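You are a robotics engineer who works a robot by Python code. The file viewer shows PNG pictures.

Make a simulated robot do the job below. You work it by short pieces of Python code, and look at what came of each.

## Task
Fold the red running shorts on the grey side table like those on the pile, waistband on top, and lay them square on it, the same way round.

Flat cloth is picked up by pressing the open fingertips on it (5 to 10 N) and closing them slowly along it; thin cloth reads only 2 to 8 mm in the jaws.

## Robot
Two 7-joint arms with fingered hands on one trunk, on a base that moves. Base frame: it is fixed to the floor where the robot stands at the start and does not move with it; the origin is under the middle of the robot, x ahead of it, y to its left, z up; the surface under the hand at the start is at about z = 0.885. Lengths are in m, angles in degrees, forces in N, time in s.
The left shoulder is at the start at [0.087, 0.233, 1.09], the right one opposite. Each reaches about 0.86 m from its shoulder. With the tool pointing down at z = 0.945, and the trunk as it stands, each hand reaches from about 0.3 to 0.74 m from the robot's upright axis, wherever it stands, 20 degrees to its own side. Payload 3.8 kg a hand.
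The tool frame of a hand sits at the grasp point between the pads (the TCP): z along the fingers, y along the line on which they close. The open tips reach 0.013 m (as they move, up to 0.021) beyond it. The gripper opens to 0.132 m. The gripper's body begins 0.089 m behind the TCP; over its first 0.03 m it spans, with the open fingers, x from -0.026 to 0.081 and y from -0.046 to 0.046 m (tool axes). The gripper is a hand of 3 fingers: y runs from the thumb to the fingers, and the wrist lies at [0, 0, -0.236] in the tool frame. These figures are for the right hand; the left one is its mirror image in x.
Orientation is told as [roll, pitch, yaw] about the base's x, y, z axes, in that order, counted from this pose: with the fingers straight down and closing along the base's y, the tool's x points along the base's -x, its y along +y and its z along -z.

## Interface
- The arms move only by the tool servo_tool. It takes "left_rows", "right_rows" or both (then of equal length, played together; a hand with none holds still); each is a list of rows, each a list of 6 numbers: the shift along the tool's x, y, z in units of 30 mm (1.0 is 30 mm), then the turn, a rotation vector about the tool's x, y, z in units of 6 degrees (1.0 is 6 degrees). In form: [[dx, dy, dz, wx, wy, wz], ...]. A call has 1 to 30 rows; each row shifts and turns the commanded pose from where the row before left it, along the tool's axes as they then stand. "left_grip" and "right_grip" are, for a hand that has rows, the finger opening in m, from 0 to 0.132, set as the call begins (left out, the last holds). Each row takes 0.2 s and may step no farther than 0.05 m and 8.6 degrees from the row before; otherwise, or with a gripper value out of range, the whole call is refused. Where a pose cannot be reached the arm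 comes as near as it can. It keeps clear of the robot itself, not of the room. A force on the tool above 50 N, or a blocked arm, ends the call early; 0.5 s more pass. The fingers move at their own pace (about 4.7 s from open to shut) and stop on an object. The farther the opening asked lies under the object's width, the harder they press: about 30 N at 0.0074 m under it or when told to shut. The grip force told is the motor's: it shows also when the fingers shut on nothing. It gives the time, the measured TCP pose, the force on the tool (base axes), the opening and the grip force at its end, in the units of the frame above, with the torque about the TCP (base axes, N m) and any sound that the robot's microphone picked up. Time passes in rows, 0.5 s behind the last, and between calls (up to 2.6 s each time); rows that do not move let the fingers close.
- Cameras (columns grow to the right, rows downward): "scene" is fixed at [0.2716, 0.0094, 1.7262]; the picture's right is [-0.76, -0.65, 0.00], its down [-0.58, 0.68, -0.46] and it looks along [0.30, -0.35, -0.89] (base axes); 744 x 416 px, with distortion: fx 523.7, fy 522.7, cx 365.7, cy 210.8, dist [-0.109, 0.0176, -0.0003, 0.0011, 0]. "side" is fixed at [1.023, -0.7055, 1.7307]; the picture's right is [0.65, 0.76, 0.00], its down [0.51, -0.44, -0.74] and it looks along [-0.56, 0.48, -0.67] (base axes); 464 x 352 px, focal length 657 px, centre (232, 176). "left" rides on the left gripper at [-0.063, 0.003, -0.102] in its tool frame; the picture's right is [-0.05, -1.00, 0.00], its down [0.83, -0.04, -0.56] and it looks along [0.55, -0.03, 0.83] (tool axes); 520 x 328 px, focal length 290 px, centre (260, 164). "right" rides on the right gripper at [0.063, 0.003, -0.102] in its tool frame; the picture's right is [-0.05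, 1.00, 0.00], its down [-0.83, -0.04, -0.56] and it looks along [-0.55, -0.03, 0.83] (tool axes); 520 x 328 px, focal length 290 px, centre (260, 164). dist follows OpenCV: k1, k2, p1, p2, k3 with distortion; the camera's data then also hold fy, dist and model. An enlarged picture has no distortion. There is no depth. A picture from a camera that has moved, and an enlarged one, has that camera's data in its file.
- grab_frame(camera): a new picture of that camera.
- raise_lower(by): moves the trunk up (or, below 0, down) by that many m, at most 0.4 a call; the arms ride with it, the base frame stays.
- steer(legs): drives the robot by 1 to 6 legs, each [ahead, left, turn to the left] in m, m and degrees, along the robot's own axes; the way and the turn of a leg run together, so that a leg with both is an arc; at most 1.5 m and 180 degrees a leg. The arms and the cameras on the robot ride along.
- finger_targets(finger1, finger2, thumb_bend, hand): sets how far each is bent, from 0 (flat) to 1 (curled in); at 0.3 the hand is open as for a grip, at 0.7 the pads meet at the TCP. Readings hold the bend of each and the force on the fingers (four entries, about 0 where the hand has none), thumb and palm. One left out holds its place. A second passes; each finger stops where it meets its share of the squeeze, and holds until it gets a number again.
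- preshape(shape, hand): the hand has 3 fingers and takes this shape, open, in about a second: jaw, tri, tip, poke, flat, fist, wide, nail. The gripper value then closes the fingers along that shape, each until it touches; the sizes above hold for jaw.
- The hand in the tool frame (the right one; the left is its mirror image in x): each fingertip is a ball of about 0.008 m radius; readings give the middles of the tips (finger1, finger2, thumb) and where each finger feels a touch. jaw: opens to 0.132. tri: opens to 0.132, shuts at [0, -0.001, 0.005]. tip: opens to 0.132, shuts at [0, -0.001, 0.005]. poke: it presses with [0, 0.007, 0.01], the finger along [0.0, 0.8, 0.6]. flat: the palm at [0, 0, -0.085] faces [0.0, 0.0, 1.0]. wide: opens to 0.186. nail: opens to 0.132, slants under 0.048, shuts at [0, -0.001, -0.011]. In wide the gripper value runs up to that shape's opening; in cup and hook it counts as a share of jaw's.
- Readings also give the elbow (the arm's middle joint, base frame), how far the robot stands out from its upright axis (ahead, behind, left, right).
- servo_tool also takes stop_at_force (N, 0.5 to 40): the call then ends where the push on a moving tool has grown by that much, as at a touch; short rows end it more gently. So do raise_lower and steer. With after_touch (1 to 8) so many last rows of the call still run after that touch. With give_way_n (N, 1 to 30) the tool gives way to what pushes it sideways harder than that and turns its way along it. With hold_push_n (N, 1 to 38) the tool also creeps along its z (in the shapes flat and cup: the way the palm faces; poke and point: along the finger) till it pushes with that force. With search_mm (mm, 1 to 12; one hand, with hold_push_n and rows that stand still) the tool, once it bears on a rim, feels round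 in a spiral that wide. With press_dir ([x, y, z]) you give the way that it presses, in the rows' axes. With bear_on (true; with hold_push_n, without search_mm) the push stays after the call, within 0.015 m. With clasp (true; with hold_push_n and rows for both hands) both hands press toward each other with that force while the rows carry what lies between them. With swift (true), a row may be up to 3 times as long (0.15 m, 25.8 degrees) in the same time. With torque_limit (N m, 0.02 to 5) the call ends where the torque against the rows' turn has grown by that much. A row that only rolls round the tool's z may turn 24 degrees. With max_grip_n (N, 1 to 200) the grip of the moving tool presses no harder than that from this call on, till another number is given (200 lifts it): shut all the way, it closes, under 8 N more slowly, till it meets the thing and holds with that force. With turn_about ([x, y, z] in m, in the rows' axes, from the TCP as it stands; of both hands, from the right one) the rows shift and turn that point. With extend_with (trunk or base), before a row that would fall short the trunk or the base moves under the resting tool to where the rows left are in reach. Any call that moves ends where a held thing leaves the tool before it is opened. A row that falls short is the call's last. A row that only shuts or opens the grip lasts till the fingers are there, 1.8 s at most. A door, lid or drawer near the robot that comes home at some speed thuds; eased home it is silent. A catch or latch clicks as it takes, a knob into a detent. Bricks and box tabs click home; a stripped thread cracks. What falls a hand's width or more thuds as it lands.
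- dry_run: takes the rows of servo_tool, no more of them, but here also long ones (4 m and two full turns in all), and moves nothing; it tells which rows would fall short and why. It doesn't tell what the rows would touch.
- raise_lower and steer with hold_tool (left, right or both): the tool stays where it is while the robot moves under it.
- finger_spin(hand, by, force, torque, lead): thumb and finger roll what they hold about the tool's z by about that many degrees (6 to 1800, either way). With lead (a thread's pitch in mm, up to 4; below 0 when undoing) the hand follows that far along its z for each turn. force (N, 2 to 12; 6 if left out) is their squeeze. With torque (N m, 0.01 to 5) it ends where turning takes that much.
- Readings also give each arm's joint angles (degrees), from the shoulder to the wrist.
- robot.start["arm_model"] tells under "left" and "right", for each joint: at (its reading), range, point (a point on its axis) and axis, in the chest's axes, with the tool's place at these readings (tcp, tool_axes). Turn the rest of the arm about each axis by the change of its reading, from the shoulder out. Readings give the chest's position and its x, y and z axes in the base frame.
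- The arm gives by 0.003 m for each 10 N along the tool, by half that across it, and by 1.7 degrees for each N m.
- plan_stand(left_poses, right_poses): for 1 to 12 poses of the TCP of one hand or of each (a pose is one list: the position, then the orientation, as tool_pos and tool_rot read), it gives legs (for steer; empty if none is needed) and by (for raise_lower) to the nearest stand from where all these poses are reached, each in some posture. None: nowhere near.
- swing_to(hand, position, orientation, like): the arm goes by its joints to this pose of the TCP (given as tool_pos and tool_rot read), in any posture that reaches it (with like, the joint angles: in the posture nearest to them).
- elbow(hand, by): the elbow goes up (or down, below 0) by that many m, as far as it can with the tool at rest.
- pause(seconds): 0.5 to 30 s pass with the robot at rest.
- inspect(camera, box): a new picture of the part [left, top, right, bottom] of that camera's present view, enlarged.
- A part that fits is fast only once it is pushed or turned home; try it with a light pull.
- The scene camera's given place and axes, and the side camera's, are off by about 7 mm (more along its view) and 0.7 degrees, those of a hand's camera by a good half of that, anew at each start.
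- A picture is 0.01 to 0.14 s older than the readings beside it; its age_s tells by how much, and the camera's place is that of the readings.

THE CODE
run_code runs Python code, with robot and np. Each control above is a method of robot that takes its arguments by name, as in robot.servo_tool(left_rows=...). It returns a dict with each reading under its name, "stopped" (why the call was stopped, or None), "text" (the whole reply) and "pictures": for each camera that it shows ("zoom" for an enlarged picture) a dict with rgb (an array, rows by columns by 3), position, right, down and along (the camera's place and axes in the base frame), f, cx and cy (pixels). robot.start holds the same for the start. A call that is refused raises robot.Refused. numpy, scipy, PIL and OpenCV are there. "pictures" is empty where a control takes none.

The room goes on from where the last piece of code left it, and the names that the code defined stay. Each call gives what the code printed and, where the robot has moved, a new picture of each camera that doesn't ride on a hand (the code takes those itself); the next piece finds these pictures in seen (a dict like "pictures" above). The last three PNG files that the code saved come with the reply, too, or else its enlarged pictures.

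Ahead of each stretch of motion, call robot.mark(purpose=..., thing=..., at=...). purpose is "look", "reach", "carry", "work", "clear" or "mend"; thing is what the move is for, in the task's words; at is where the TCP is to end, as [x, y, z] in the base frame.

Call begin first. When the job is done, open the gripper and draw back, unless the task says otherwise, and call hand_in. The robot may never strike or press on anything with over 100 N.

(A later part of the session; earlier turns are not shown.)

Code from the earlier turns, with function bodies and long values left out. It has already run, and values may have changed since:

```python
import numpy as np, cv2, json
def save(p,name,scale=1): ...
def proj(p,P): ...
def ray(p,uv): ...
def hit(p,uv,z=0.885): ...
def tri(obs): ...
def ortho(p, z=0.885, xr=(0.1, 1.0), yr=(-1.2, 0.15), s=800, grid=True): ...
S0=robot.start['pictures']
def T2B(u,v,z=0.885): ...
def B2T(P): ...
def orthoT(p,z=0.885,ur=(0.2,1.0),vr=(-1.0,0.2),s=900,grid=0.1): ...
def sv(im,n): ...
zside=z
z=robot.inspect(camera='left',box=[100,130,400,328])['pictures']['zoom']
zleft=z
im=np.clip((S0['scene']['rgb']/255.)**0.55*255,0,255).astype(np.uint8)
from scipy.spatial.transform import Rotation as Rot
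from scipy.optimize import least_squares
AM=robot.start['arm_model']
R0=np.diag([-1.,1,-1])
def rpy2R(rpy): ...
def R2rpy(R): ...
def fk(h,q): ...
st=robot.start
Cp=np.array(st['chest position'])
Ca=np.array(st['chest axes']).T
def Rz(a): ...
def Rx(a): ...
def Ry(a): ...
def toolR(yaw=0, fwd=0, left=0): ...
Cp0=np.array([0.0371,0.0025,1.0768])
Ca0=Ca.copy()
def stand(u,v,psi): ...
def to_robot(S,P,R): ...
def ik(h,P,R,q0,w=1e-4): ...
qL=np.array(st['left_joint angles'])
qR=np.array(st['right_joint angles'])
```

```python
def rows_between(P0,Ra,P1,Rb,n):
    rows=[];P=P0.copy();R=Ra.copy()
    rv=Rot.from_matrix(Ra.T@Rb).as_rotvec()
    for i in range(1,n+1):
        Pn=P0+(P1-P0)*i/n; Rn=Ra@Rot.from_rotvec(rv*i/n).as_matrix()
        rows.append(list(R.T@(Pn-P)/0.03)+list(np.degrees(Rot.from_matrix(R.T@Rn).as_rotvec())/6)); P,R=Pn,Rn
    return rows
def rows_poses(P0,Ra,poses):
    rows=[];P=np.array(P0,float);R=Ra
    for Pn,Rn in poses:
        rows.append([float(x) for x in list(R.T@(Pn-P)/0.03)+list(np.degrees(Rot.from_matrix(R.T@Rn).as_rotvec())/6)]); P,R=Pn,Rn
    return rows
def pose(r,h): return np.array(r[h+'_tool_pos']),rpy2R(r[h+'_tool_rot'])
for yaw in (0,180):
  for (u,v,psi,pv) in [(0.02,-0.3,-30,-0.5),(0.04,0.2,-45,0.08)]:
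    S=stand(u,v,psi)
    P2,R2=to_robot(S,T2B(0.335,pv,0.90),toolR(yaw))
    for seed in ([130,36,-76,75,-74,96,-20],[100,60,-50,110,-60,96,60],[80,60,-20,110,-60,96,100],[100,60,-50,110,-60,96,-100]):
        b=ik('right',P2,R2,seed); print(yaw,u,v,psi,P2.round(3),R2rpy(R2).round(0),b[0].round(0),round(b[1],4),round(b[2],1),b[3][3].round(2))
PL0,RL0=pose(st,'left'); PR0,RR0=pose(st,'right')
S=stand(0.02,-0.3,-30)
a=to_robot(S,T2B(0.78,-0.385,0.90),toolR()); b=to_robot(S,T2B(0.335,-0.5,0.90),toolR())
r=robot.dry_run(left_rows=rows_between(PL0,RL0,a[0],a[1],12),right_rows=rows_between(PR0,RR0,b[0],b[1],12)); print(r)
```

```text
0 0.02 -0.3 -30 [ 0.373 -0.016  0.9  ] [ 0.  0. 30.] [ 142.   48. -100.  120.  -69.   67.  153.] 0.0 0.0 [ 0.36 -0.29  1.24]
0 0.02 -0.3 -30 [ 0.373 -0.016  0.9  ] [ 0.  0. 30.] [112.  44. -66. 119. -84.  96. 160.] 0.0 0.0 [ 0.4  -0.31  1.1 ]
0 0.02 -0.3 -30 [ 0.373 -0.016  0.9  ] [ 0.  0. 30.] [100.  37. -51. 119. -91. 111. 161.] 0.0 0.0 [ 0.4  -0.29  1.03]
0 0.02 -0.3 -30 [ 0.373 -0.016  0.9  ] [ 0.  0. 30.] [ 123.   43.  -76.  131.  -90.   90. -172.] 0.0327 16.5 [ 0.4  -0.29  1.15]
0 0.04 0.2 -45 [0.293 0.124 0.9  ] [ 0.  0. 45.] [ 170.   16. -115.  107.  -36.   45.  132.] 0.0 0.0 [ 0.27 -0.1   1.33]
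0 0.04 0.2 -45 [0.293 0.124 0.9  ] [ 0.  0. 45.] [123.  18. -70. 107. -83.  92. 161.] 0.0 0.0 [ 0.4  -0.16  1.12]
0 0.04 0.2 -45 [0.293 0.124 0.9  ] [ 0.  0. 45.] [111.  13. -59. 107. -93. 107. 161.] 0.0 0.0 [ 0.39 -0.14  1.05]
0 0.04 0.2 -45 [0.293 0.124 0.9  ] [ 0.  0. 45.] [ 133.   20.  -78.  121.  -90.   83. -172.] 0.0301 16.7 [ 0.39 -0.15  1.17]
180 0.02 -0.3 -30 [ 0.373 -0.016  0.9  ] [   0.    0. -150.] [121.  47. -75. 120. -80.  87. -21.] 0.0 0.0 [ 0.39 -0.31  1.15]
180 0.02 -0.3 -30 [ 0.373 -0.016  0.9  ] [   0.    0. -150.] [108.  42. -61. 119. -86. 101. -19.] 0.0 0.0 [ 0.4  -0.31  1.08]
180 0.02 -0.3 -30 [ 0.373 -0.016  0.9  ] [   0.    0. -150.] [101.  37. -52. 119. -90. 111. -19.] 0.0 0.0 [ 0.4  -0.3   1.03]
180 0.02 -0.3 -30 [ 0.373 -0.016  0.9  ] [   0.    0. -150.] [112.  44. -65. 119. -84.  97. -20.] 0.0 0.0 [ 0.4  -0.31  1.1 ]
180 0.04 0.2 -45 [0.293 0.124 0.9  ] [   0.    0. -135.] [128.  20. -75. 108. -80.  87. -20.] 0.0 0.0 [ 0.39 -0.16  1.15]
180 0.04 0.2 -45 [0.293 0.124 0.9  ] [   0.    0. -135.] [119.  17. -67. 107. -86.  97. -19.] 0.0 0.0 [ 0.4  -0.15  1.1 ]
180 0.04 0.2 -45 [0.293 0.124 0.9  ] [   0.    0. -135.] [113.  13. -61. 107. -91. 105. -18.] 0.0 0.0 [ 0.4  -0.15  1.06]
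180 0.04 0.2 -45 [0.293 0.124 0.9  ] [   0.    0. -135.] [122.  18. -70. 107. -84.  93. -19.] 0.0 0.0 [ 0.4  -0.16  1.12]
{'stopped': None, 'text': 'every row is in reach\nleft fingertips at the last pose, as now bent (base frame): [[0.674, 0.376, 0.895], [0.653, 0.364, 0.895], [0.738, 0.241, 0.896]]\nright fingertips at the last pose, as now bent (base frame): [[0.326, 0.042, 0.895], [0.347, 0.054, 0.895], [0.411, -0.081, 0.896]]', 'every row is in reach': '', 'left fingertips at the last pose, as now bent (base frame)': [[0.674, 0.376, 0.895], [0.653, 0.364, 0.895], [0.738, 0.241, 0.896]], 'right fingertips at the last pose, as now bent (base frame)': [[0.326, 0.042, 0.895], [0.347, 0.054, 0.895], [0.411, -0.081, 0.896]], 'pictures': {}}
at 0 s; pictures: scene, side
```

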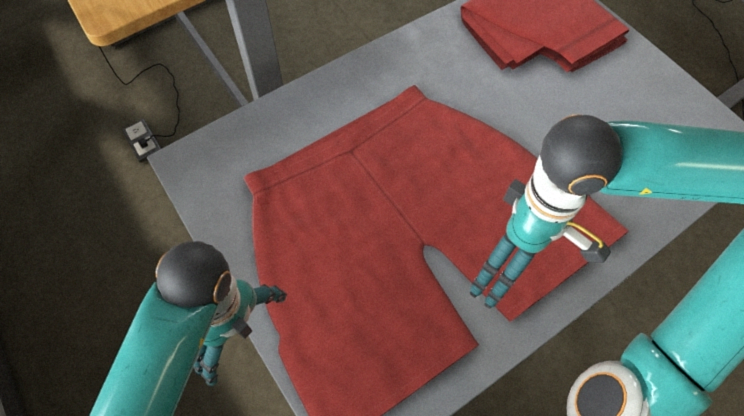

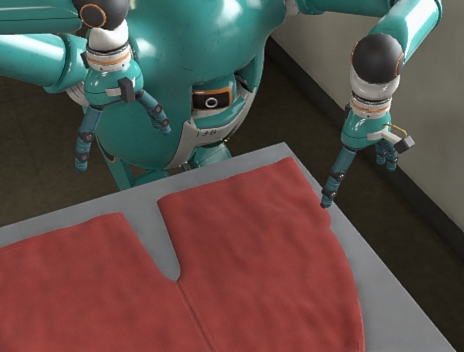

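```python
def base_T(r):
    x,y,hd=r['robot x, y, heading']; p=B2T([x,y,0]); return np.array([p[0],p[1],hd+15])
def leg(a,b):
    # twist leg from stand a to stand b (u,v,psi)
    d=Rz(-a[2])[:2,:2]@(np.array(b[:2])-np.array(a[:2])); th=np.radians(b[2]-a[2])
    if abs(th)>1e-6:
        Vm=np.array([[np.sin(th),-(1-np.cos(th))],[1-np.cos(th),np.sin(th)]])/th; d=np.linalg.solve(Vm,d)
    return [float(d[0]),float(d[1]),float(b[2]-a[2])]
def show(r):
    print('stopped:',r['stopped'],'t',r['time_s'],'base',base_T(r).round(3),'chest',r['chest position'])
    for h in ('left','right'):
        P,R=pose(r,h)
        print(h,'T',B2T(P).round(4),'rot',R2rpy(Rz(15)@R).round(1),'F',r[h+'_force'],'open',r[h+'_opening'],'gf',r[h+'_grip_force'],'ff',r[h+'_finger forces'],'q',r[h+'_joint angles'])
    for k in r:
        if 'sound' in k or 'touch' in k: print(k,r[k])
a=base_T(st); S1=np.array([0.02,-0.27,-31]); m=(a+S1)/2
legs=[leg(a,m),leg(m,S1)]; print(legs)
robot.mark(purpose='reach',thing='red running shorts (right waist and hem corners)',at=[float(x) for x in T2B(0.78,-0.385,0.90)])
r=robot.steer(legs=legs); show(r); print(r['text'][:400])
pr=robot.grab_frame(camera='right')['pictures']['right']; pl=robot.grab_frame(camera='left')['pictures']['left']
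save(pr,'r.png',2); save(pl,'l.png',2)
```

```text
[[-0.0003143212766830461, -0.13532415871017148, -23.05], [0.05269481894057321, -0.12464342255129578, -23.05]]
stopped: None t 3.5 base [ 2.00e-02 -2.71e-01 -3.08e+01] chest [-0.0255, -0.2932, 1.0766]
left T [ 0.4573 -0.5598  0.9895] rot [ -0.2  -0.1 -31.1] F [0.1, 0.1, 0.1] open 0.132 gf 0.0 ff [0.0, 0.1, 0.1, 0.1, 0.1, 0.1] q [130.5, 36.0, -76.5, 75.5, -74.3, 96.3, -20.8]
right T [ 0.1028 -0.7013  1.0868] rot [  0.5   0.2 -30.9] F [0.2, 0.0, -0.3] open 0.132 gf 0.1 ff [0.0, 0.0, 0.0, 0.0, 0.0, 0.1] q [65.9, 130.7, -6.7, 123.7, -40.8, 97.6, 129.8]
time_s: 3.5
left_tool_pos: [0.2968, -0.6591, 0.9895]
left_tool_rot: [-0.2, -0.1, -46.1]
left_force: [0.1, 0.1, 0.1]
left_ft_torque: [-0.02, 0.02, 0.01]
left_opening: 0.132
left_grip_force: 0.0
left_shape: jaw
left_bend: [0.3, 0.3, 0.3]
left_finger forces: [0.0, 0.1, 0.1, 0.1, 0.1, 0.1]
left_fingertips: [[-0.0118, 0.0744, 0.0042], [0.0124, 0.0738, 0.0041], [0.0011, -0.0744, 0.0037]]
left_joint angl
at 4 s; pictures: scene, side, r.png, l.png
```

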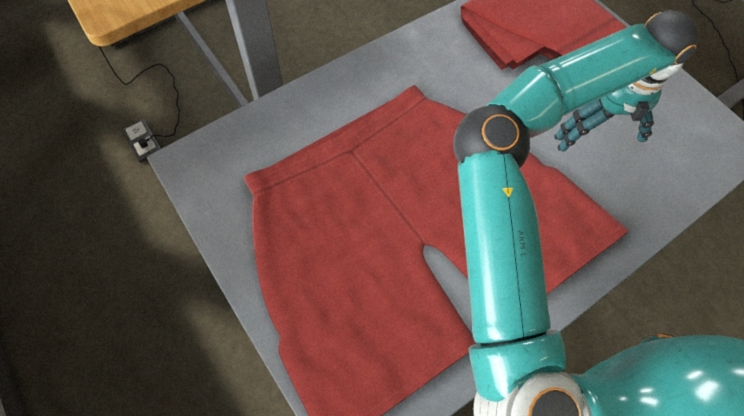

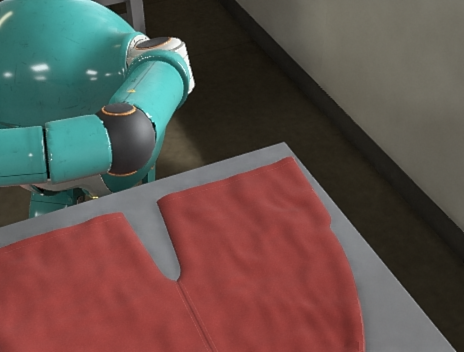

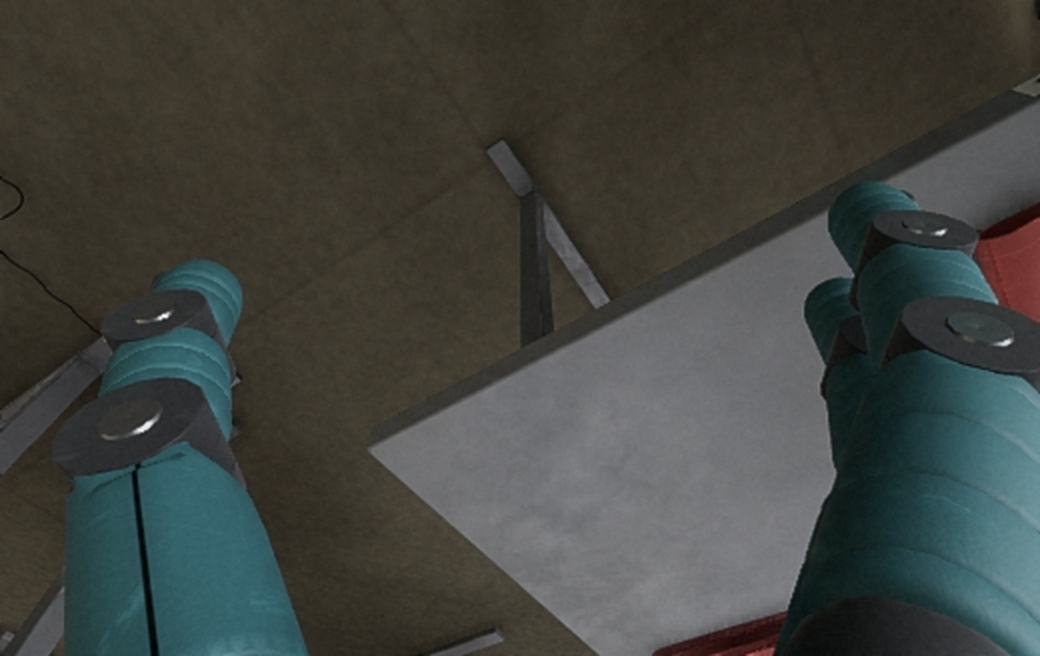

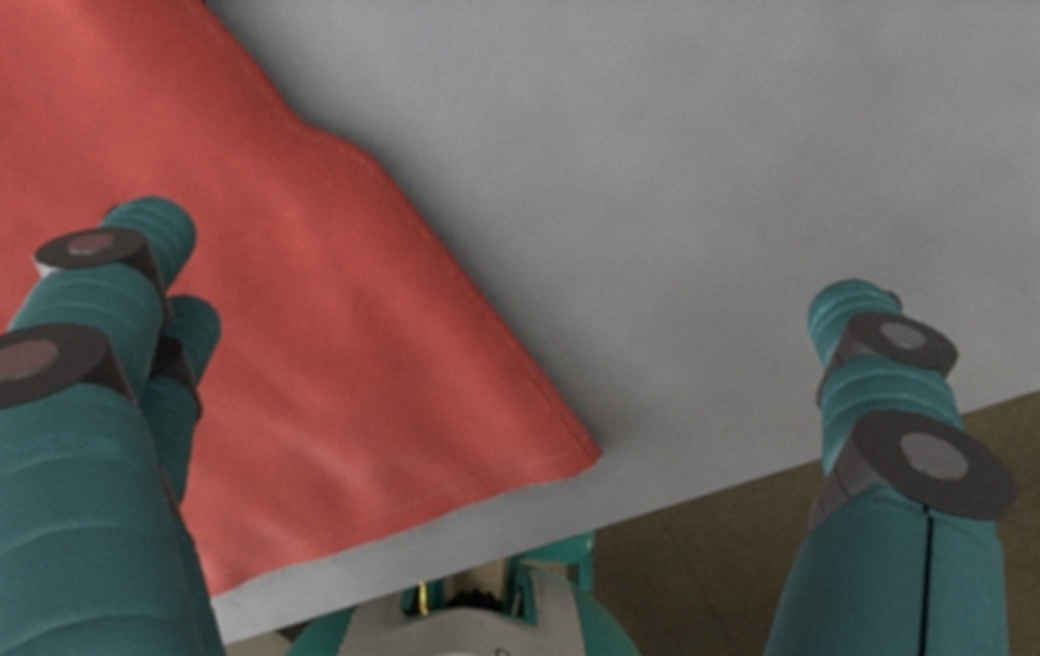

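```python
sc1=seen['scene']; sd1=seen['side']; pl1=pl; pr1=pr
sv(orthoT(sc1,ur=(0.2,1.0),vr=(-0.65,0.2),s=1100,grid=0.05),'o1.png')
sv(orthoT(pl1,ur=(0.2,0.6),vr=(-0.7,-0.3),s=2000,grid=0.05),'o2.png')
sv(orthoT(sd1,ur=(0.2,1.0),vr=(-0.65,0.2),s=1100,grid=0.05),'o3.png')
print('hem R corner left cam',B2T(hit(pl1,(602/2,455/2))),' scene',B2T(hit(sc1,(627,231.5))), B2T(tri([(pl1,(602/2,455/2)),(sc1,(627,231.5))])[0]))
print('near edge left cam',B2T(hit(pl1,(600/2,527/2))),B2T(hit(pl1,(820/2,462/2))),B2T(hit(pl1,(240/2,639/2))))
print('table corner R cam',B2T(hit(pr1,(370/2,449/2))),B2T(hit(pr1,(800/2,224/2))),B2T(hit(pr1,(590/2,650/2))))
print('pile corner',B2T(hit(pr1,(654/2,653/2),0.89)),B2T(hit(pr1,(654/2,653/2),0.91)))
```

```text
hem R corner left cam [ 0.3052644 -0.5255613  0.885    ]  scene [ 0.31312168 -0.5339887   0.885     ] [ 0.31279171 -0.52809145  0.89273669]
near edge left cam [ 0.25424504 -0.50197505  0.885     ] [ 0.24803383 -0.62075055  0.885     ] [ 0.2621898  -0.24581551  0.885     ]
table corner R cam [ 0.24546821 -0.92720202  0.885     ] [ 0.24994058 -0.60715376  0.885     ] [ 0.57910138 -0.93561058  0.885     ]
pile corner [ 0.61160763 -0.88189313  0.89      ] [ 0.57414195 -0.86751825  0.91      ]
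at 4 s; pictures: o1.png, o2.png, o3.png
```

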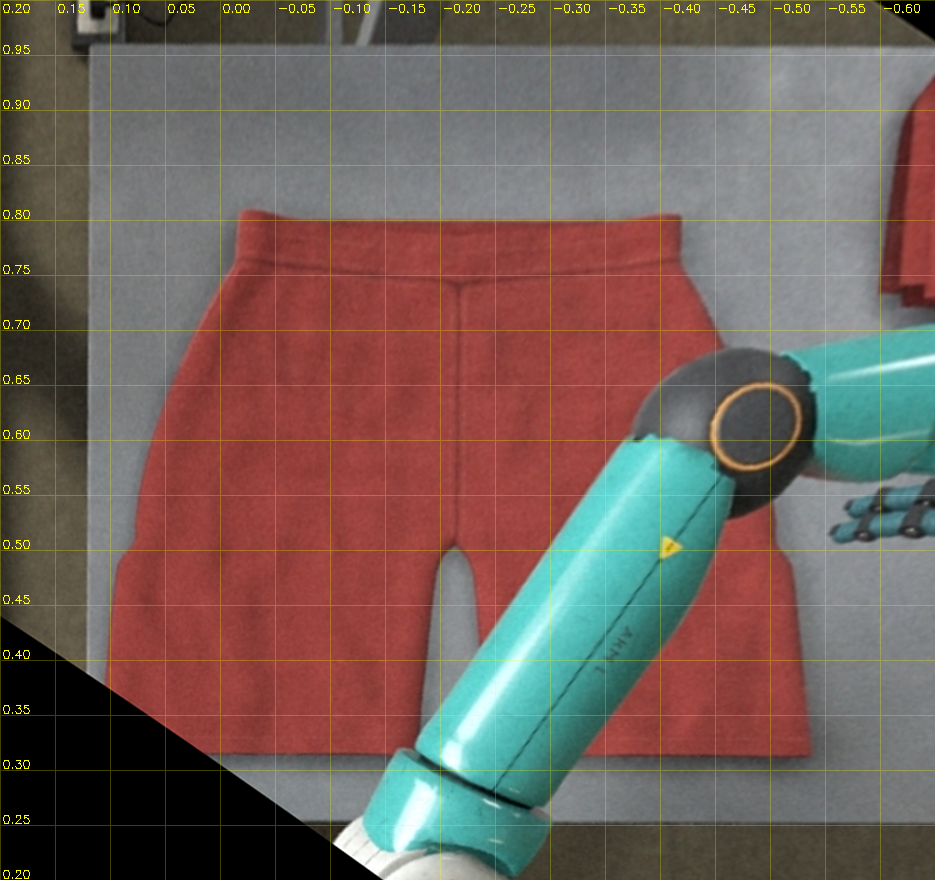

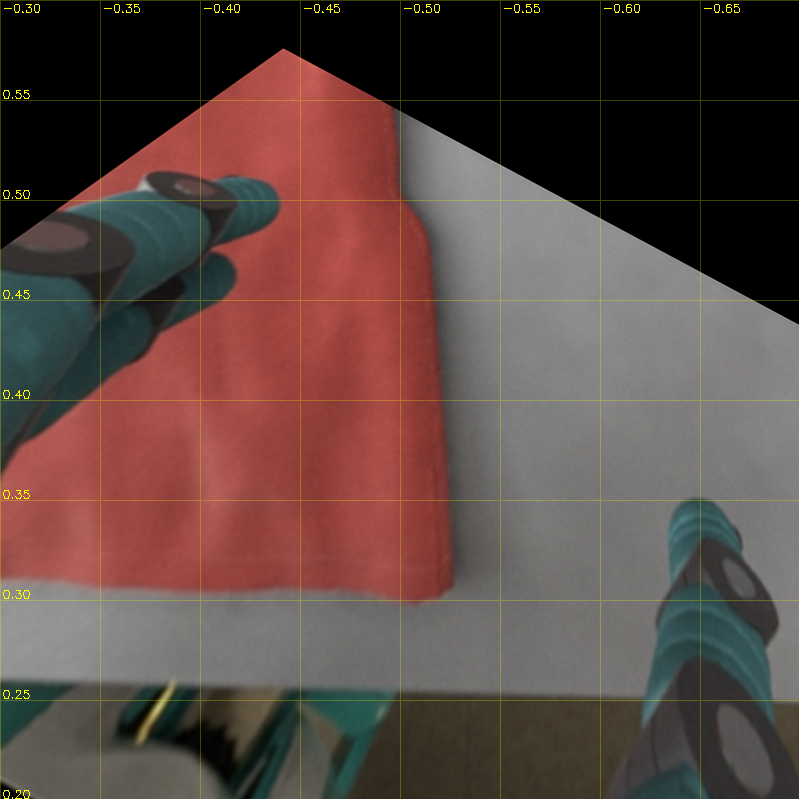

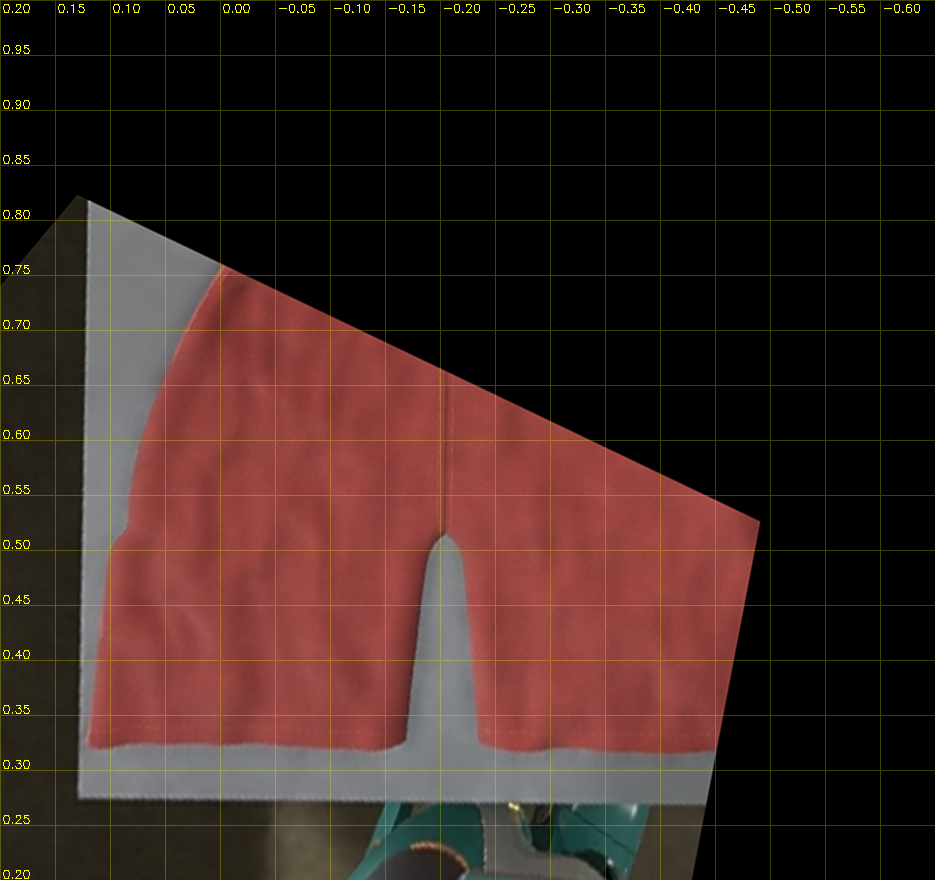

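```python
from scipy.interpolate import PchipInterpolator
from scipy.spatial.transform import Slerp
def ease(n,a=0.2):
    t=(np.arange(n)+0.5)/n
    v=np.minimum(1,np.minimum(t,1-t)/a) if a>0 else np.ones(n)
    s=np.cumsum(v); return s/s[-1]
def path(P0,Ra,wps,n,ts=None,a=0.2):
    # wps: list of (P,R); ts: their path parameters in (0,1]
    Ps=np.array([P0]+[w[0] for w in wps]); Rs=Rot.from_matrix(np.array([Ra]+[w[1] for w in wps]))
    if ts is None:
        d=np.r_[0,np.cumsum(np.linalg.norm(np.diff(Ps,axis=0),axis=1)+1e-4)]; t=d/d[-1]
    else: t=np.r_[0,ts]
    f=PchipInterpolator(t,Ps); g=Slerp(t,Rs); s=np.clip(ease(n,a),0,1)
    return [(f(x),g(x).as_matrix()) for x in s]
def mkrows(r,h,wps,n,ts=None,a=0.2):
    P,R=pose(r,h); rows=rows_poses(P,R,path(P,R,wps,n,ts,a)); A=np.array(rows)
    mx=(np.linalg.norm(A[:,:3],axis=1).max()*0.03,np.linalg.norm(A[:,3:],axis=1).max()*6)
    if mx[0]>0.05 or mx[1]>8.6: print('too fast',h,mx)
    return rows
L=mkrows(r,'left',[(T2B(0.68,-0.43,0.985),toolR(-8,5)),(T2B(0.778,-0.3745,0.945),toolR(0,7))],22)
Rr=mkrows(r,'right',[(T2B(0.26,-0.57,1.03),toolR(-130)),(T2B(0.337,-0.4875,0.945),toolR(180))],22,ts=[0.665,1.0],a=0.15)
d=robot.dry_run(left_rows=L,right_rows=Rr); print(d['text'])
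if d['text'].startswith('every row is in reach'):
    robot.mark(purpose='reach',thing='red running shorts (right waist and hem corners)',at=[float(x) for x in T2B(0.778,-0.3745,0.90)])
    r=robot.servo_tool(left_rows=L,right_rows=Rr,left_grip=0.045,right_grip=0.045); show(r)
    print(r['left_fingertips'],r['right_fingertips'],r['left_bend'])
    pr=robot.grab_frame(camera='right')['pictures']['right']; pl=robot.grab_frame(camera='left')['pictures']['left']
    save(pr,'r.png',2); save(pl,'l.png',2)
```

```text
right hand would fall short: row 8, 9, 10, 11, 12, 13, 14, 15, 16, 17, 18, 19, 20, 21 (row 8: joint 2, 7 at its end (1 is at the shoulder); short by 0.015 m and 7.0 degrees; another posture of the arm reaches the last pose; with extend_with the robot looks for a place from which the rows are in reach)
left fingertips at the last pose, as now bent (base frame): [[0.686, -0.494, 0.941], [0.663, -0.488, 0.938], [0.636, -0.635, 0.941]]
right fingertips at the last pose, as now bent (base frame): [[0.192, -0.633, 0.94], [0.169, -0.626, 0.94], [0.219, -0.486, 0.941]]
at 4 s; pictures: scene, side
```

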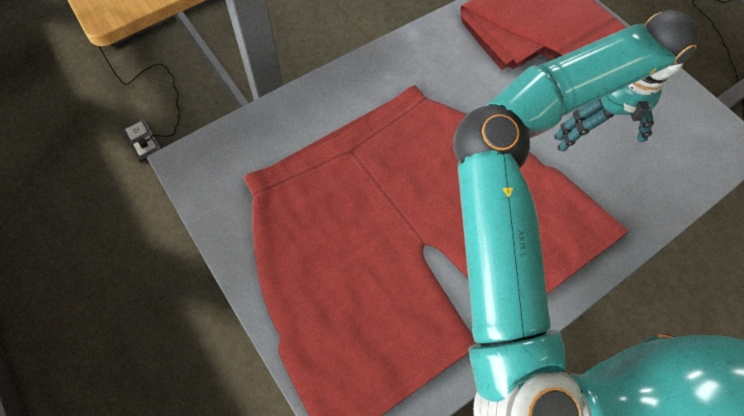

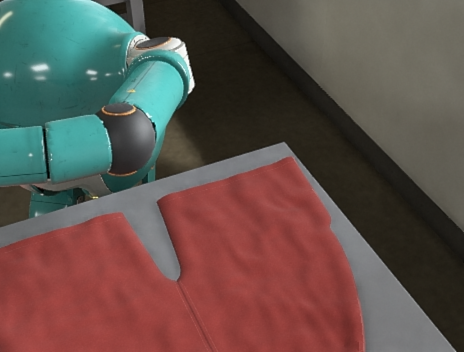

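```python
L=mkrows(r,'left',[(T2B(0.68,-0.43,0.985),toolR(-8,5)),(T2B(0.778,-0.3745,0.945),toolR(0,7))],28)
Rr=mkrows(r,'right',[(T2B(0.19,-0.64,1.06),toolR(39.3)),(T2B(0.27,-0.565,1.02),toolR(109.7)),(T2B(0.337,-0.4875,0.945),toolR(180))],28,ts=[1/3,2/3,1.0],a=0.1)
d=robot.dry_run(left_rows=L,right_rows=Rr); print(d['text'])
if d['text'].startswith('every row is in reach'):
    robot.mark(purpose='reach',thing='red running shorts (right waist and hem corners)',at=[float(x) for x in T2B(0.778,-0.3745,0.90)])
    r=robot.servo_tool(left_rows=L,right_rows=Rr,left_grip=0.045,right_grip=0.045); show(r)
    print(r['left_fingertips'],r['right_fingertips'],r['left_bend'])
    pr=robot.grab_frame(camera='right')['pictures']['right']; pl=robot.grab_frame(camera='left')['pictures']['left']
    save(pr,'r.png',2); save(pl,'l.png',2)
```

```text
every row is in reach
left fingertips at the last pose, as now bent (base frame): [[0.686, -0.494, 0.941], [0.663, -0.488, 0.938], [0.636, -0.635, 0.941]]
right fingertips at the last pose, as now bent (base frame): [[0.192, -0.633, 0.94], [0.169, -0.627, 0.94], [0.219, -0.486, 0.94]]
stopped: None t 12.2 base [ 2.00e-02 -2.71e-01 -3.08e+01] chest [-0.0252, -0.2931, 1.0759]
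left T [ 0.778  -0.374   0.9449] rot [-0.1 -7.2 -0.1] F [0.0, 0.1, 0.2] open 0.0439 gf 0.0 ff [0.0, 0.0, 0.0, 0.1, 0.0, 0.1] q [120.2, 50.9, -81.3, 39.7, -86.2, 91.2, -44.0]
right T [ 0.3373 -0.4876  0.9448] rot [  0.   0. 180.] F [-0.2, 0.4, -0.3] open 0.0442 gf 0.1 ff [0.0, 0.0, 0.0, 0.0, 0.0, 0.1] q [123.9, 48.6, -71.3, 116.0, -74.4, 91.7, -25.2]
[[-0.012, 0.0296, 0.0051], [0.0121, 0.0294, 0.0045], [-0.0002, -0.0319, 0.004]] [[0.0122, 0.0297, 0.0056], [-0.0116, 0.0299, 0.005], [-0.0009, -0.0311, 0.0043]] [0.57, 0.57, 0.56]
at 12 s; pictures: scene, side, r.png, l.png
```

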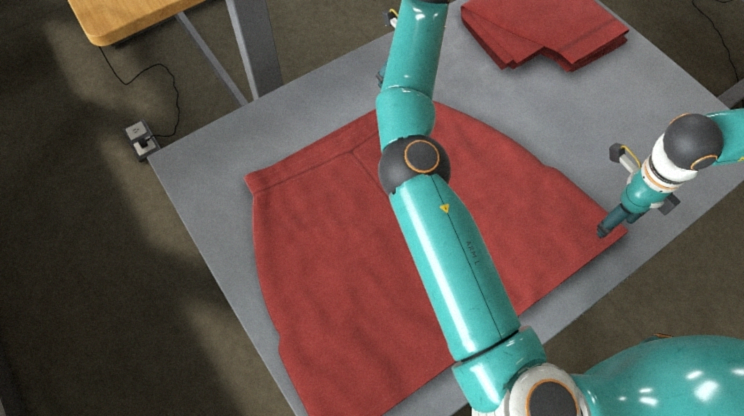

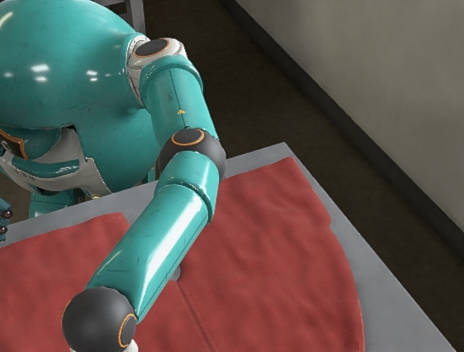

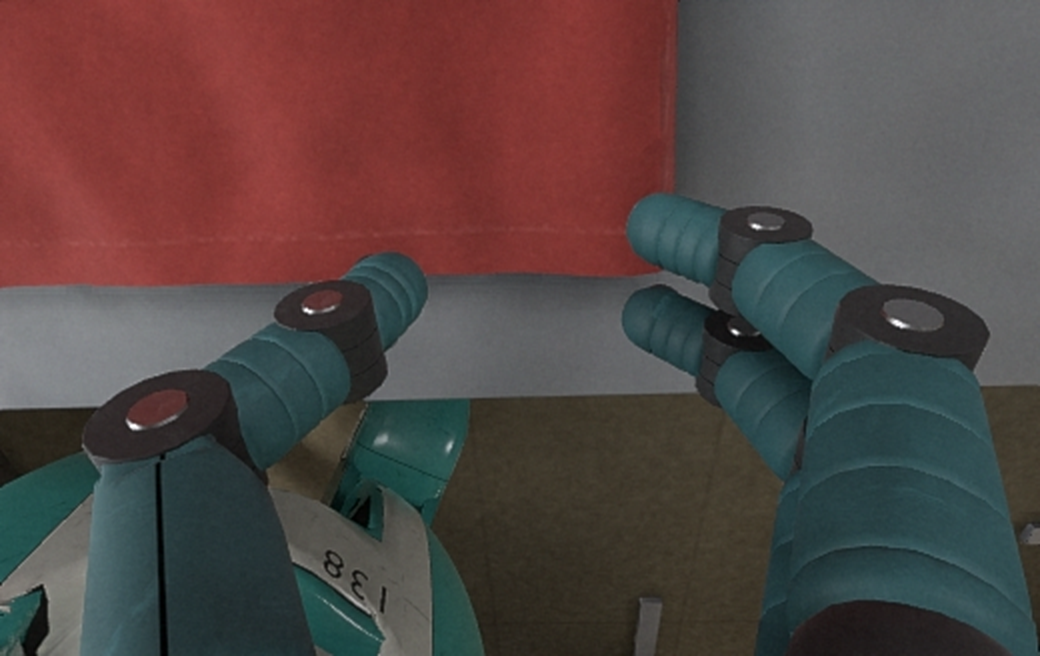

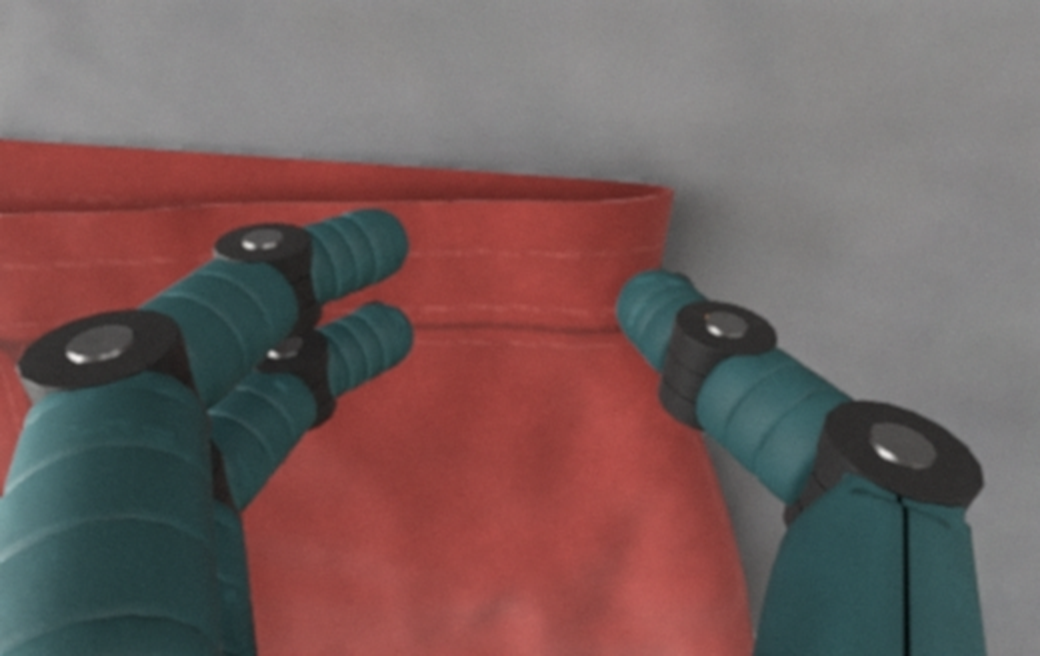

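```python
pl2,pr2=pl,pr
X,e=tri([(pl2,(672/2,189/2)),(sc1,(415.5,85.5)),(S0['right'],(650/2,625/2))]); print('waist corner',B2T(X),e)
X,e=tri([(pl2,(672/2,189/2)),(sc1,(415.5,85.5))]); print('waist corner',B2T(X),e)
for z in (0.885,0.89,0.895): print(z,B2T(hit(pl2,(672/2,189/2),z)),B2T(hit(pl2,(660/2,270/2),z)),B2T(hit(pr2,(676/2,180/2),z)),B2T(hit(pr2,(640/2,274/2),z)),B2T(hit(pr2,(640/2,394/2),z)))
a=orthoT(pl2,z=0.892,ur=(0.68,0.86),vr=(-0.48,-0.25),s=3000,grid=0.02)
b=orthoT(pr2,z=0.892,ur=(0.24,0.42),vr=(-0.58,-0.35),s=3000,grid=0.02)
sv(np.hstack([a,b]),'o1.png')
```

```text
waist corner [ 0.713655   -0.26775869  1.02865089] [array([-523.7,  430.2]), array([-33.,  15.]), array([-148.5,   48.4])]
waist corner [ 0.79408063 -0.41418159  0.89529181] [array([-2., -1.]), array([ 0.5, -0.2])]
0.885 [ 0.79135045 -0.41830085  0.885     ] [ 0.7662618  -0.41869863  0.885     ] [ 0.34089725 -0.53237661  0.885     ] [ 0.31068008 -0.5239159   0.885     ] [ 0.26092893 -0.52696717  0.885     ]
0.89 [ 0.79244271 -0.41688798  0.89      ] [ 0.76809854 -0.41727396  0.89      ] [ 0.34272673 -0.53109059  0.89      ] [ 0.31343989 -0.52289037  0.89      ] [ 0.2652205 -0.5258477  0.89     ]
0.895 [ 0.79353498 -0.41547512  0.895     ] [ 0.76993527 -0.41584929  0.895     ] [ 0.34455622 -0.52980458  0.895     ] [ 0.31619971 -0.52186485  0.895     ] [ 0.26951206 -0.52472823  0.895     ]
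Traceback (most recent call last):
  File "code12", line 8, in <module>
    sv(np.hstack([a,b]),'o1.png')
       ~~~~~~~~~^^^^^^^
ValueError: all the input array dimensions except for the concatenation axis must match exactly, but along dimension 0, the array at index 0 has size 539 and the array at index 1 has size 540
at 12 s; pictures: none, as the robot has not moved
```

```python
def cams(tag=''):
    global pl,pr
    pr=robot.grab_frame(camera='right')['pictures']['right']; pl=robot.grab_frame(camera='left')['pictures']['left']
    im=np.vstack([pl['rgb'],pr['rgb']]); sv(cv2.resize(np.clip((im/255.)**0.85*255,0,255).astype(np.uint8),None,fx=1.8,fy=1.8,interpolation=cv2.INTER_CUBIC),'hands.png')
robot.mark(purpose='reach',thing='red running shorts (right waist and hem corners)',at=[float(x) for x in T2B(0.771,-0.376,0.90)])
L=mkrows(r,'left',[(T2B(0.770,-0.376,0.909),toolR(0,6))],5)
Rr=mkrows(r,'right',[(T2B(0.336,-0.492,0.909),toolR(180))],5)
r=robot.servo_tool(left_rows=L,right_rows=Rr); show(r)
Z=[[0,0,0,0,0,0]]
r=robot.servo_tool(left_rows=Z*6,right_rows=Z*6,hold_push_n=7); show(r); print(r['text'][-600:])
cams()
```

```text
stopped: None t 13.7 base [ 2.00e-02 -2.71e-01 -3.08e+01] chest [-0.0258, -0.2926, 1.0781]
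left T [ 0.77   -0.376   0.9093] rot [ 0.2 -5.9  0.1] F [-0.2, 0.0, 0.3] open 0.0439 gf 0.1 ff [0.0, 0.0, 0.0, 0.0, 0.0, 0.1] q [116.4, 51.1, -81.3, 43.0, -85.9, 88.6, -41.4]
right T [ 0.3354 -0.4922  0.9087] rot [0.000e+00 1.000e-01 1.799e+02] F [-0.1, 0.2, 0.0] open 0.0442 gf 0.0 ff [0.0, 0.0, 0.0, 0.0, 0.1, 0.0] q [120.2, 48.7, -74.3, 118.2, -79.2, 88.5, -24.8]
stopped: None t 15.4 base [ 2.00e-02 -2.71e-01 -3.08e+01] chest [-0.0263, -0.2923, 1.0782]
left T [ 0.77   -0.3763  0.9039] rot [ 0.2 -6.1  0.1] F [1.2, -0.4, 7.0] open 0.0446 gf 0.0 ff [0.0, 0.0, 0.0, 0.0, 0.0, 0.1] q [115.9, 51.0, -81.4, 43.2, -86.1, 88.0, -41.2]
right T [ 0.3357 -0.4924  0.901 ] rot [  0.4   0.2 180. ] F [0.3, -0.2, 7.1] open 0.0451 gf 0.1 ff [0.0, 0.0, 0.1, 0.0, 0.0, 0.1] q [119.5, 48.2, -75.0, 118.3, -80.5, 88.2, -24.5]
ight_fingertips: [[0.0122, 0.0297, 0.0056], [-0.0116, 0.0299, 0.005], [-0.0009, -0.0311, 0.0043]]
right_joint angles: [119.5, 48.2, -75.0, 118.3, -80.5, 88.2, -24.5]
right_elbow: [-0.0151, -0.7721, 1.1428]
left joints allow a turn about the tool's z of: [130.0, -210.0]
right joints allow a turn about the tool's z of: [200.0, -140.0]
trunk travel left (down, up): [-0.377, 0.104]
robot x, y, heading: [-0.0512, -0.2672, -45.8]
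stands out: [0.77, 0.28, 0.41, 0.38]
chest position: [-0.0263, -0.2923, 1.0782]
chest axes: [[0.6227, -0.6448, -0.4433], [0.7194, 0.6946, 0.0001], [0.3078, -0.319, 0.8964]]
at 15 s; pictures: scene, side, hands.png
```

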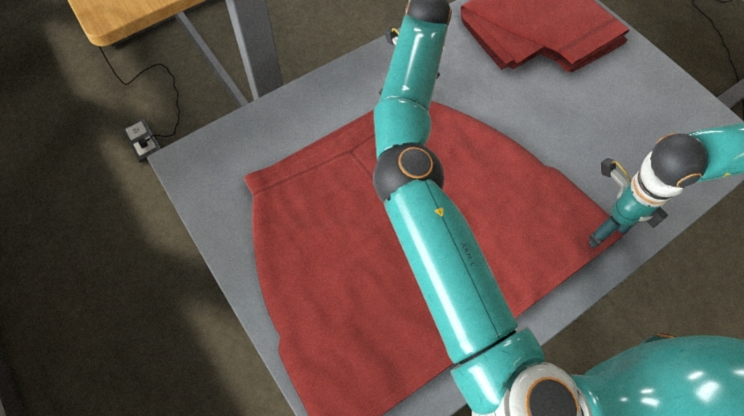

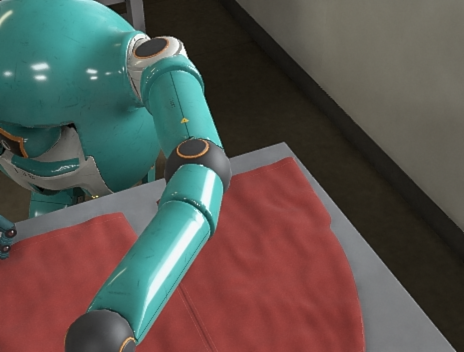

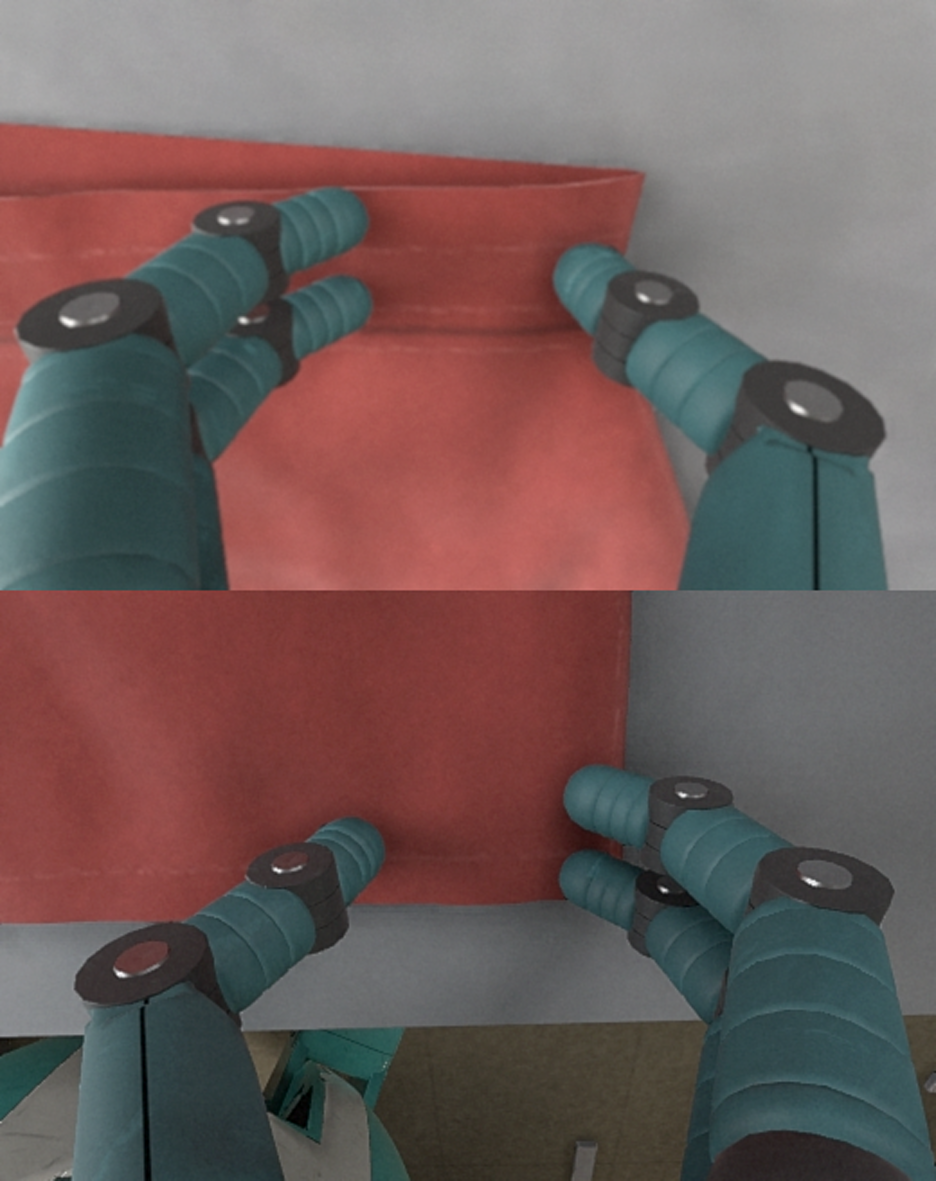

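```python
robot.mark(purpose='work',thing='red running shorts (pinch right edge)',at=[float(x) for x in T2B(0.77,-0.358,0.903)])
s=0.0023/0.03
r=robot.servo_tool(left_rows=[[0,s,0,0,0,0]]*8+Z*4,right_rows=[[0,-s,0,0,0,0]]*8+Z*4,left_grip=0.0,right_grip=0.0,hold_push_n=7); show(r)
print(r['left_fingertips'],r['right_fingertips'])
cams()
```

```text
stopped: None t 18.3 base [ 2.00e-02 -2.71e-01 -3.08e+01] chest [-0.0262, -0.2925, 1.0781]
left T [ 0.7697 -0.3583  0.9044] rot [ 0. -6. -0.] F [-0.9, -0.3, 4.7] open 0.001 gf 29.9 ff [0.0, 0.0, 0.0, 0.0, 0.0, 0.1] q [115.1, 55.1, -81.0, 48.4, -85.9, 87.8, -40.2]
right T [ 0.3362 -0.4734  0.9003] rot [1.000e-01 3.000e-01 1.799e+02] F [1.3, -0.4, 3.9] open 0.0034 gf 29.7 ff [0.0, 0.1, 0.0, 0.0, 0.1, 0.0] q [120.1, 45.4, -74.9, 118.0, -80.6, 87.9, -21.8]
[[-0.0117, 0.006, 0.0068], [0.012, 0.0085, 0.0046], [0.0001, -0.0113, 0.0041]] [[0.0116, 0.0116, 0.0052], [-0.0123, 0.0063, 0.0048], [-0.0004, -0.0082, 0.0023]]
at 18 s; pictures: scene, side, hands.png
```

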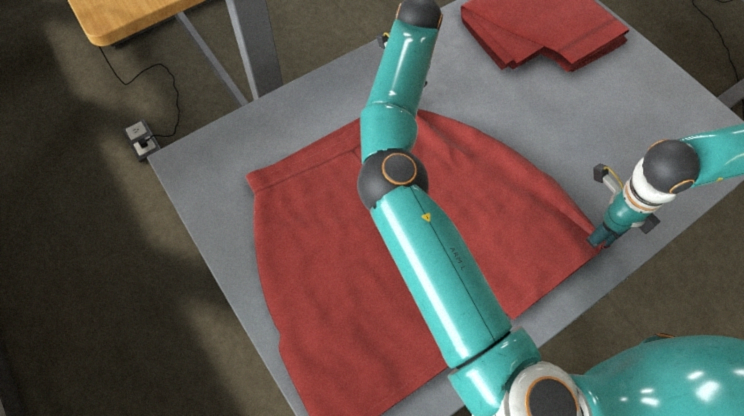

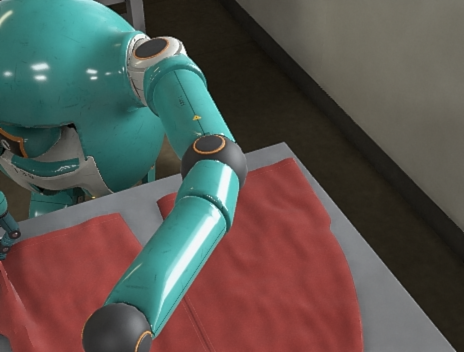

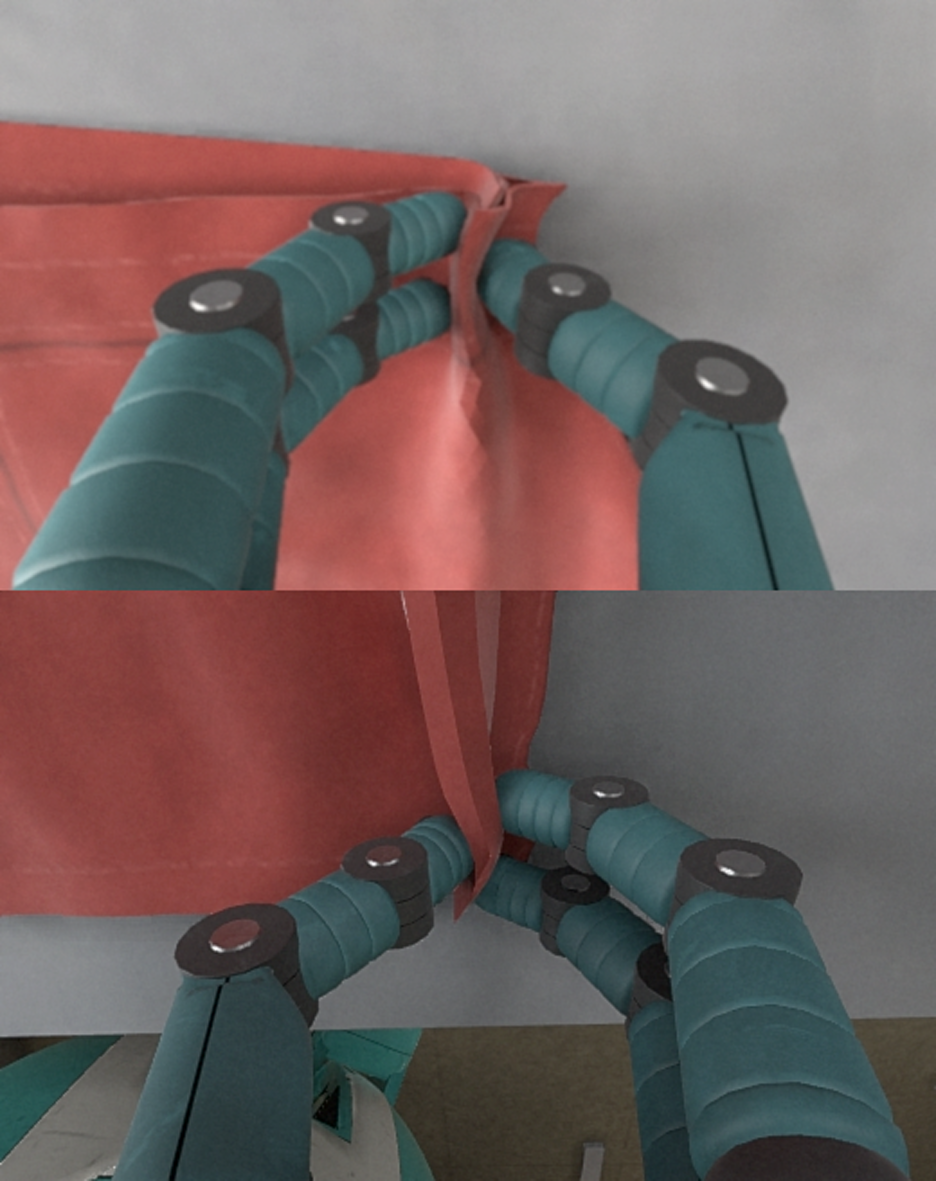

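```python
def SM(s): return stand(*s)
def remap(P,R,sa,sb):
    # pose (P,R) in the world with the robot at sb -> same robot-frame pose with the robot at sa
    A,B=SM(sa),SM(sb); p,Rr=to_robot(B,P,R); return A[0]+A[1]@p, A[1]@Rr
s1=base_T(r)
def test(s2,nearv=0.035,sweep=0.05,leanF=(10,25),leanN=(0,0)):
    topL=(T2B(0.77,-0.33,0.975),toolR(0,6)); topR=(T2B(0.336,-0.385,1.075),toolR(180))
    endL=remap(T2B(0.77,-0.08,0.912),toolR(0,*leanF),s1,s2); endR=remap(T2B(0.336,nearv,0.912),toolR(180,*leanN),s1,s2)
    swL=remap(T2B(0.77,-0.08+sweep,0.912),toolR(0,*leanF),s1,s2); swR=remap(T2B(0.336,nearv+sweep,0.912),toolR(180,*leanN),s1,s2)
    def seq(h,ws):
        P,R=pose(r,h); out=[]
        for w,n in ws: out+=rows_between(P,R,w[0],w[1],n); P,R=w
        return out
    d=robot.dry_run(left_rows=seq('left',[(topL,6),(endL,10),(swL,5)]),right_rows=seq('right',[(topR,6),(endR,10),(swR,5)]))
    print(s2,'top after:',B2T(remap(*topL,s2,s1)[0]).round(3),B2T(remap(*topR,s2,s1)[0]).round(3),'\n   ',d['text'].split('\nleft fingertips')[0])
for s2 in [(0.02,-0.03,-31),(0.02,0.03,-35),(0.025,0.08,-39),(0.025,0.12,-42),(0.03,0.16,-45)]: test(s2)
```

```text
(0.02, -0.03, -31) top after: [ 0.77  -0.091  0.975] [ 0.336 -0.145  1.075] 
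    every row is in reach
(0.02, 0.03, -35) top after: [ 0.764 -0.083  0.975] [ 0.327 -0.107  1.075] 
    every row is in reach
(0.025, 0.08, -39) top after: [ 0.759 -0.085  0.975] [ 0.322 -0.078  1.075] 
    every row is in reach
(0.025, 0.12, -42) top after: [ 0.75  -0.083  0.975] [ 0.313 -0.053  1.075] 
    every row is in reach
(0.03, 0.16, -45) top after: [ 0.743 -0.081  0.975] [ 0.309 -0.028  1.075] 
    every row is in reach
at 18 s; pictures: scene, side
```

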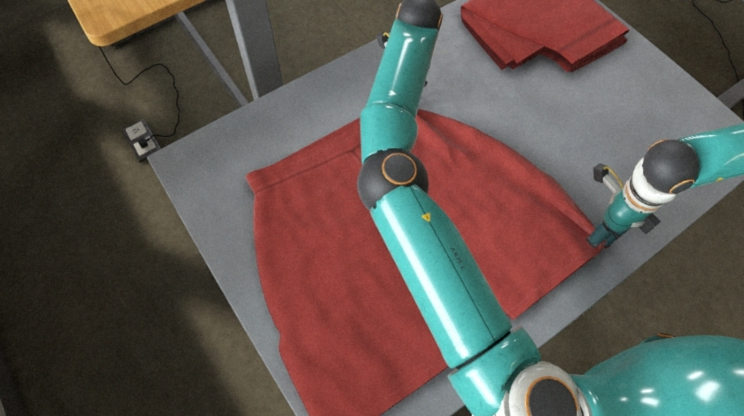

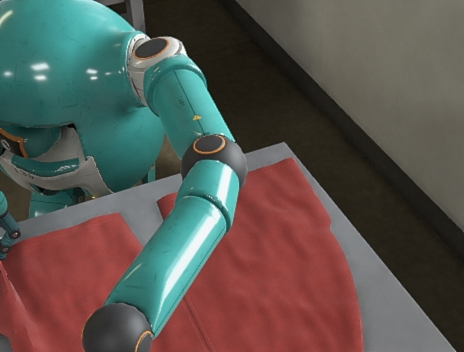

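```python
s2=np.array([0.025,0.135,-44.0])
topL=(T2B(0.779,-0.330,0.98),toolR(5,6)); topR=(T2B(0.346,-0.387,1.08),toolR(185))
print('after',B2T(remap(*topL,s2,s1)[0]).round(3),B2T(remap(*topR,s2,s1)[0]).round(3))
robot.mark(purpose='work',thing='red running shorts (fold right half onto left)',at=[float(x) for x in T2B(0.77,-0.08,0.912)])
L=mkrows(r,'left',[(T2B(0.773,-0.351,0.942),toolR(2,6)),topL],12,ts=[0.5,1])
Rr=mkrows(r,'right',[(T2B(0.34,-0.449,0.998),toolR(182)),topR],12,ts=[0.5,1])
r=robot.servo_tool(left_rows=L,right_rows=Rr); show(r); cams()
```

```text
after [ 0.751 -0.095  0.98 ] [ 0.316 -0.052  1.08 ]
stopped: None t 21.2 base [ 2.00e-02 -2.71e-01 -3.08e+01] chest [-0.0252, -0.2929, 1.0763]
left T [ 0.779  -0.3296  0.9775] rot [-0.8 -5.7  5.1] F [-2.5, 0.6, 0.0] open 0.001 gf 29.8 ff [0.1, 0.0, 0.1, 0.1, 0.1, 0.0] q [121.7, 57.4, -80.1, 43.4, -85.3, 95.4, -41.0]
right T [ 0.3465 -0.387   1.0778] rot [  -0.2   -0.2 -174.9] F [2.5, -0.2, -1.8] open 0.0026 gf 29.8 ff [0.1, 0.0, 0.0, 0.0, 0.0, 0.1] q [140.8, 33.7, -64.2, 97.2, -61.2, 101.3, -25.5]
at 21 s; pictures: scene, side, hands.png
```

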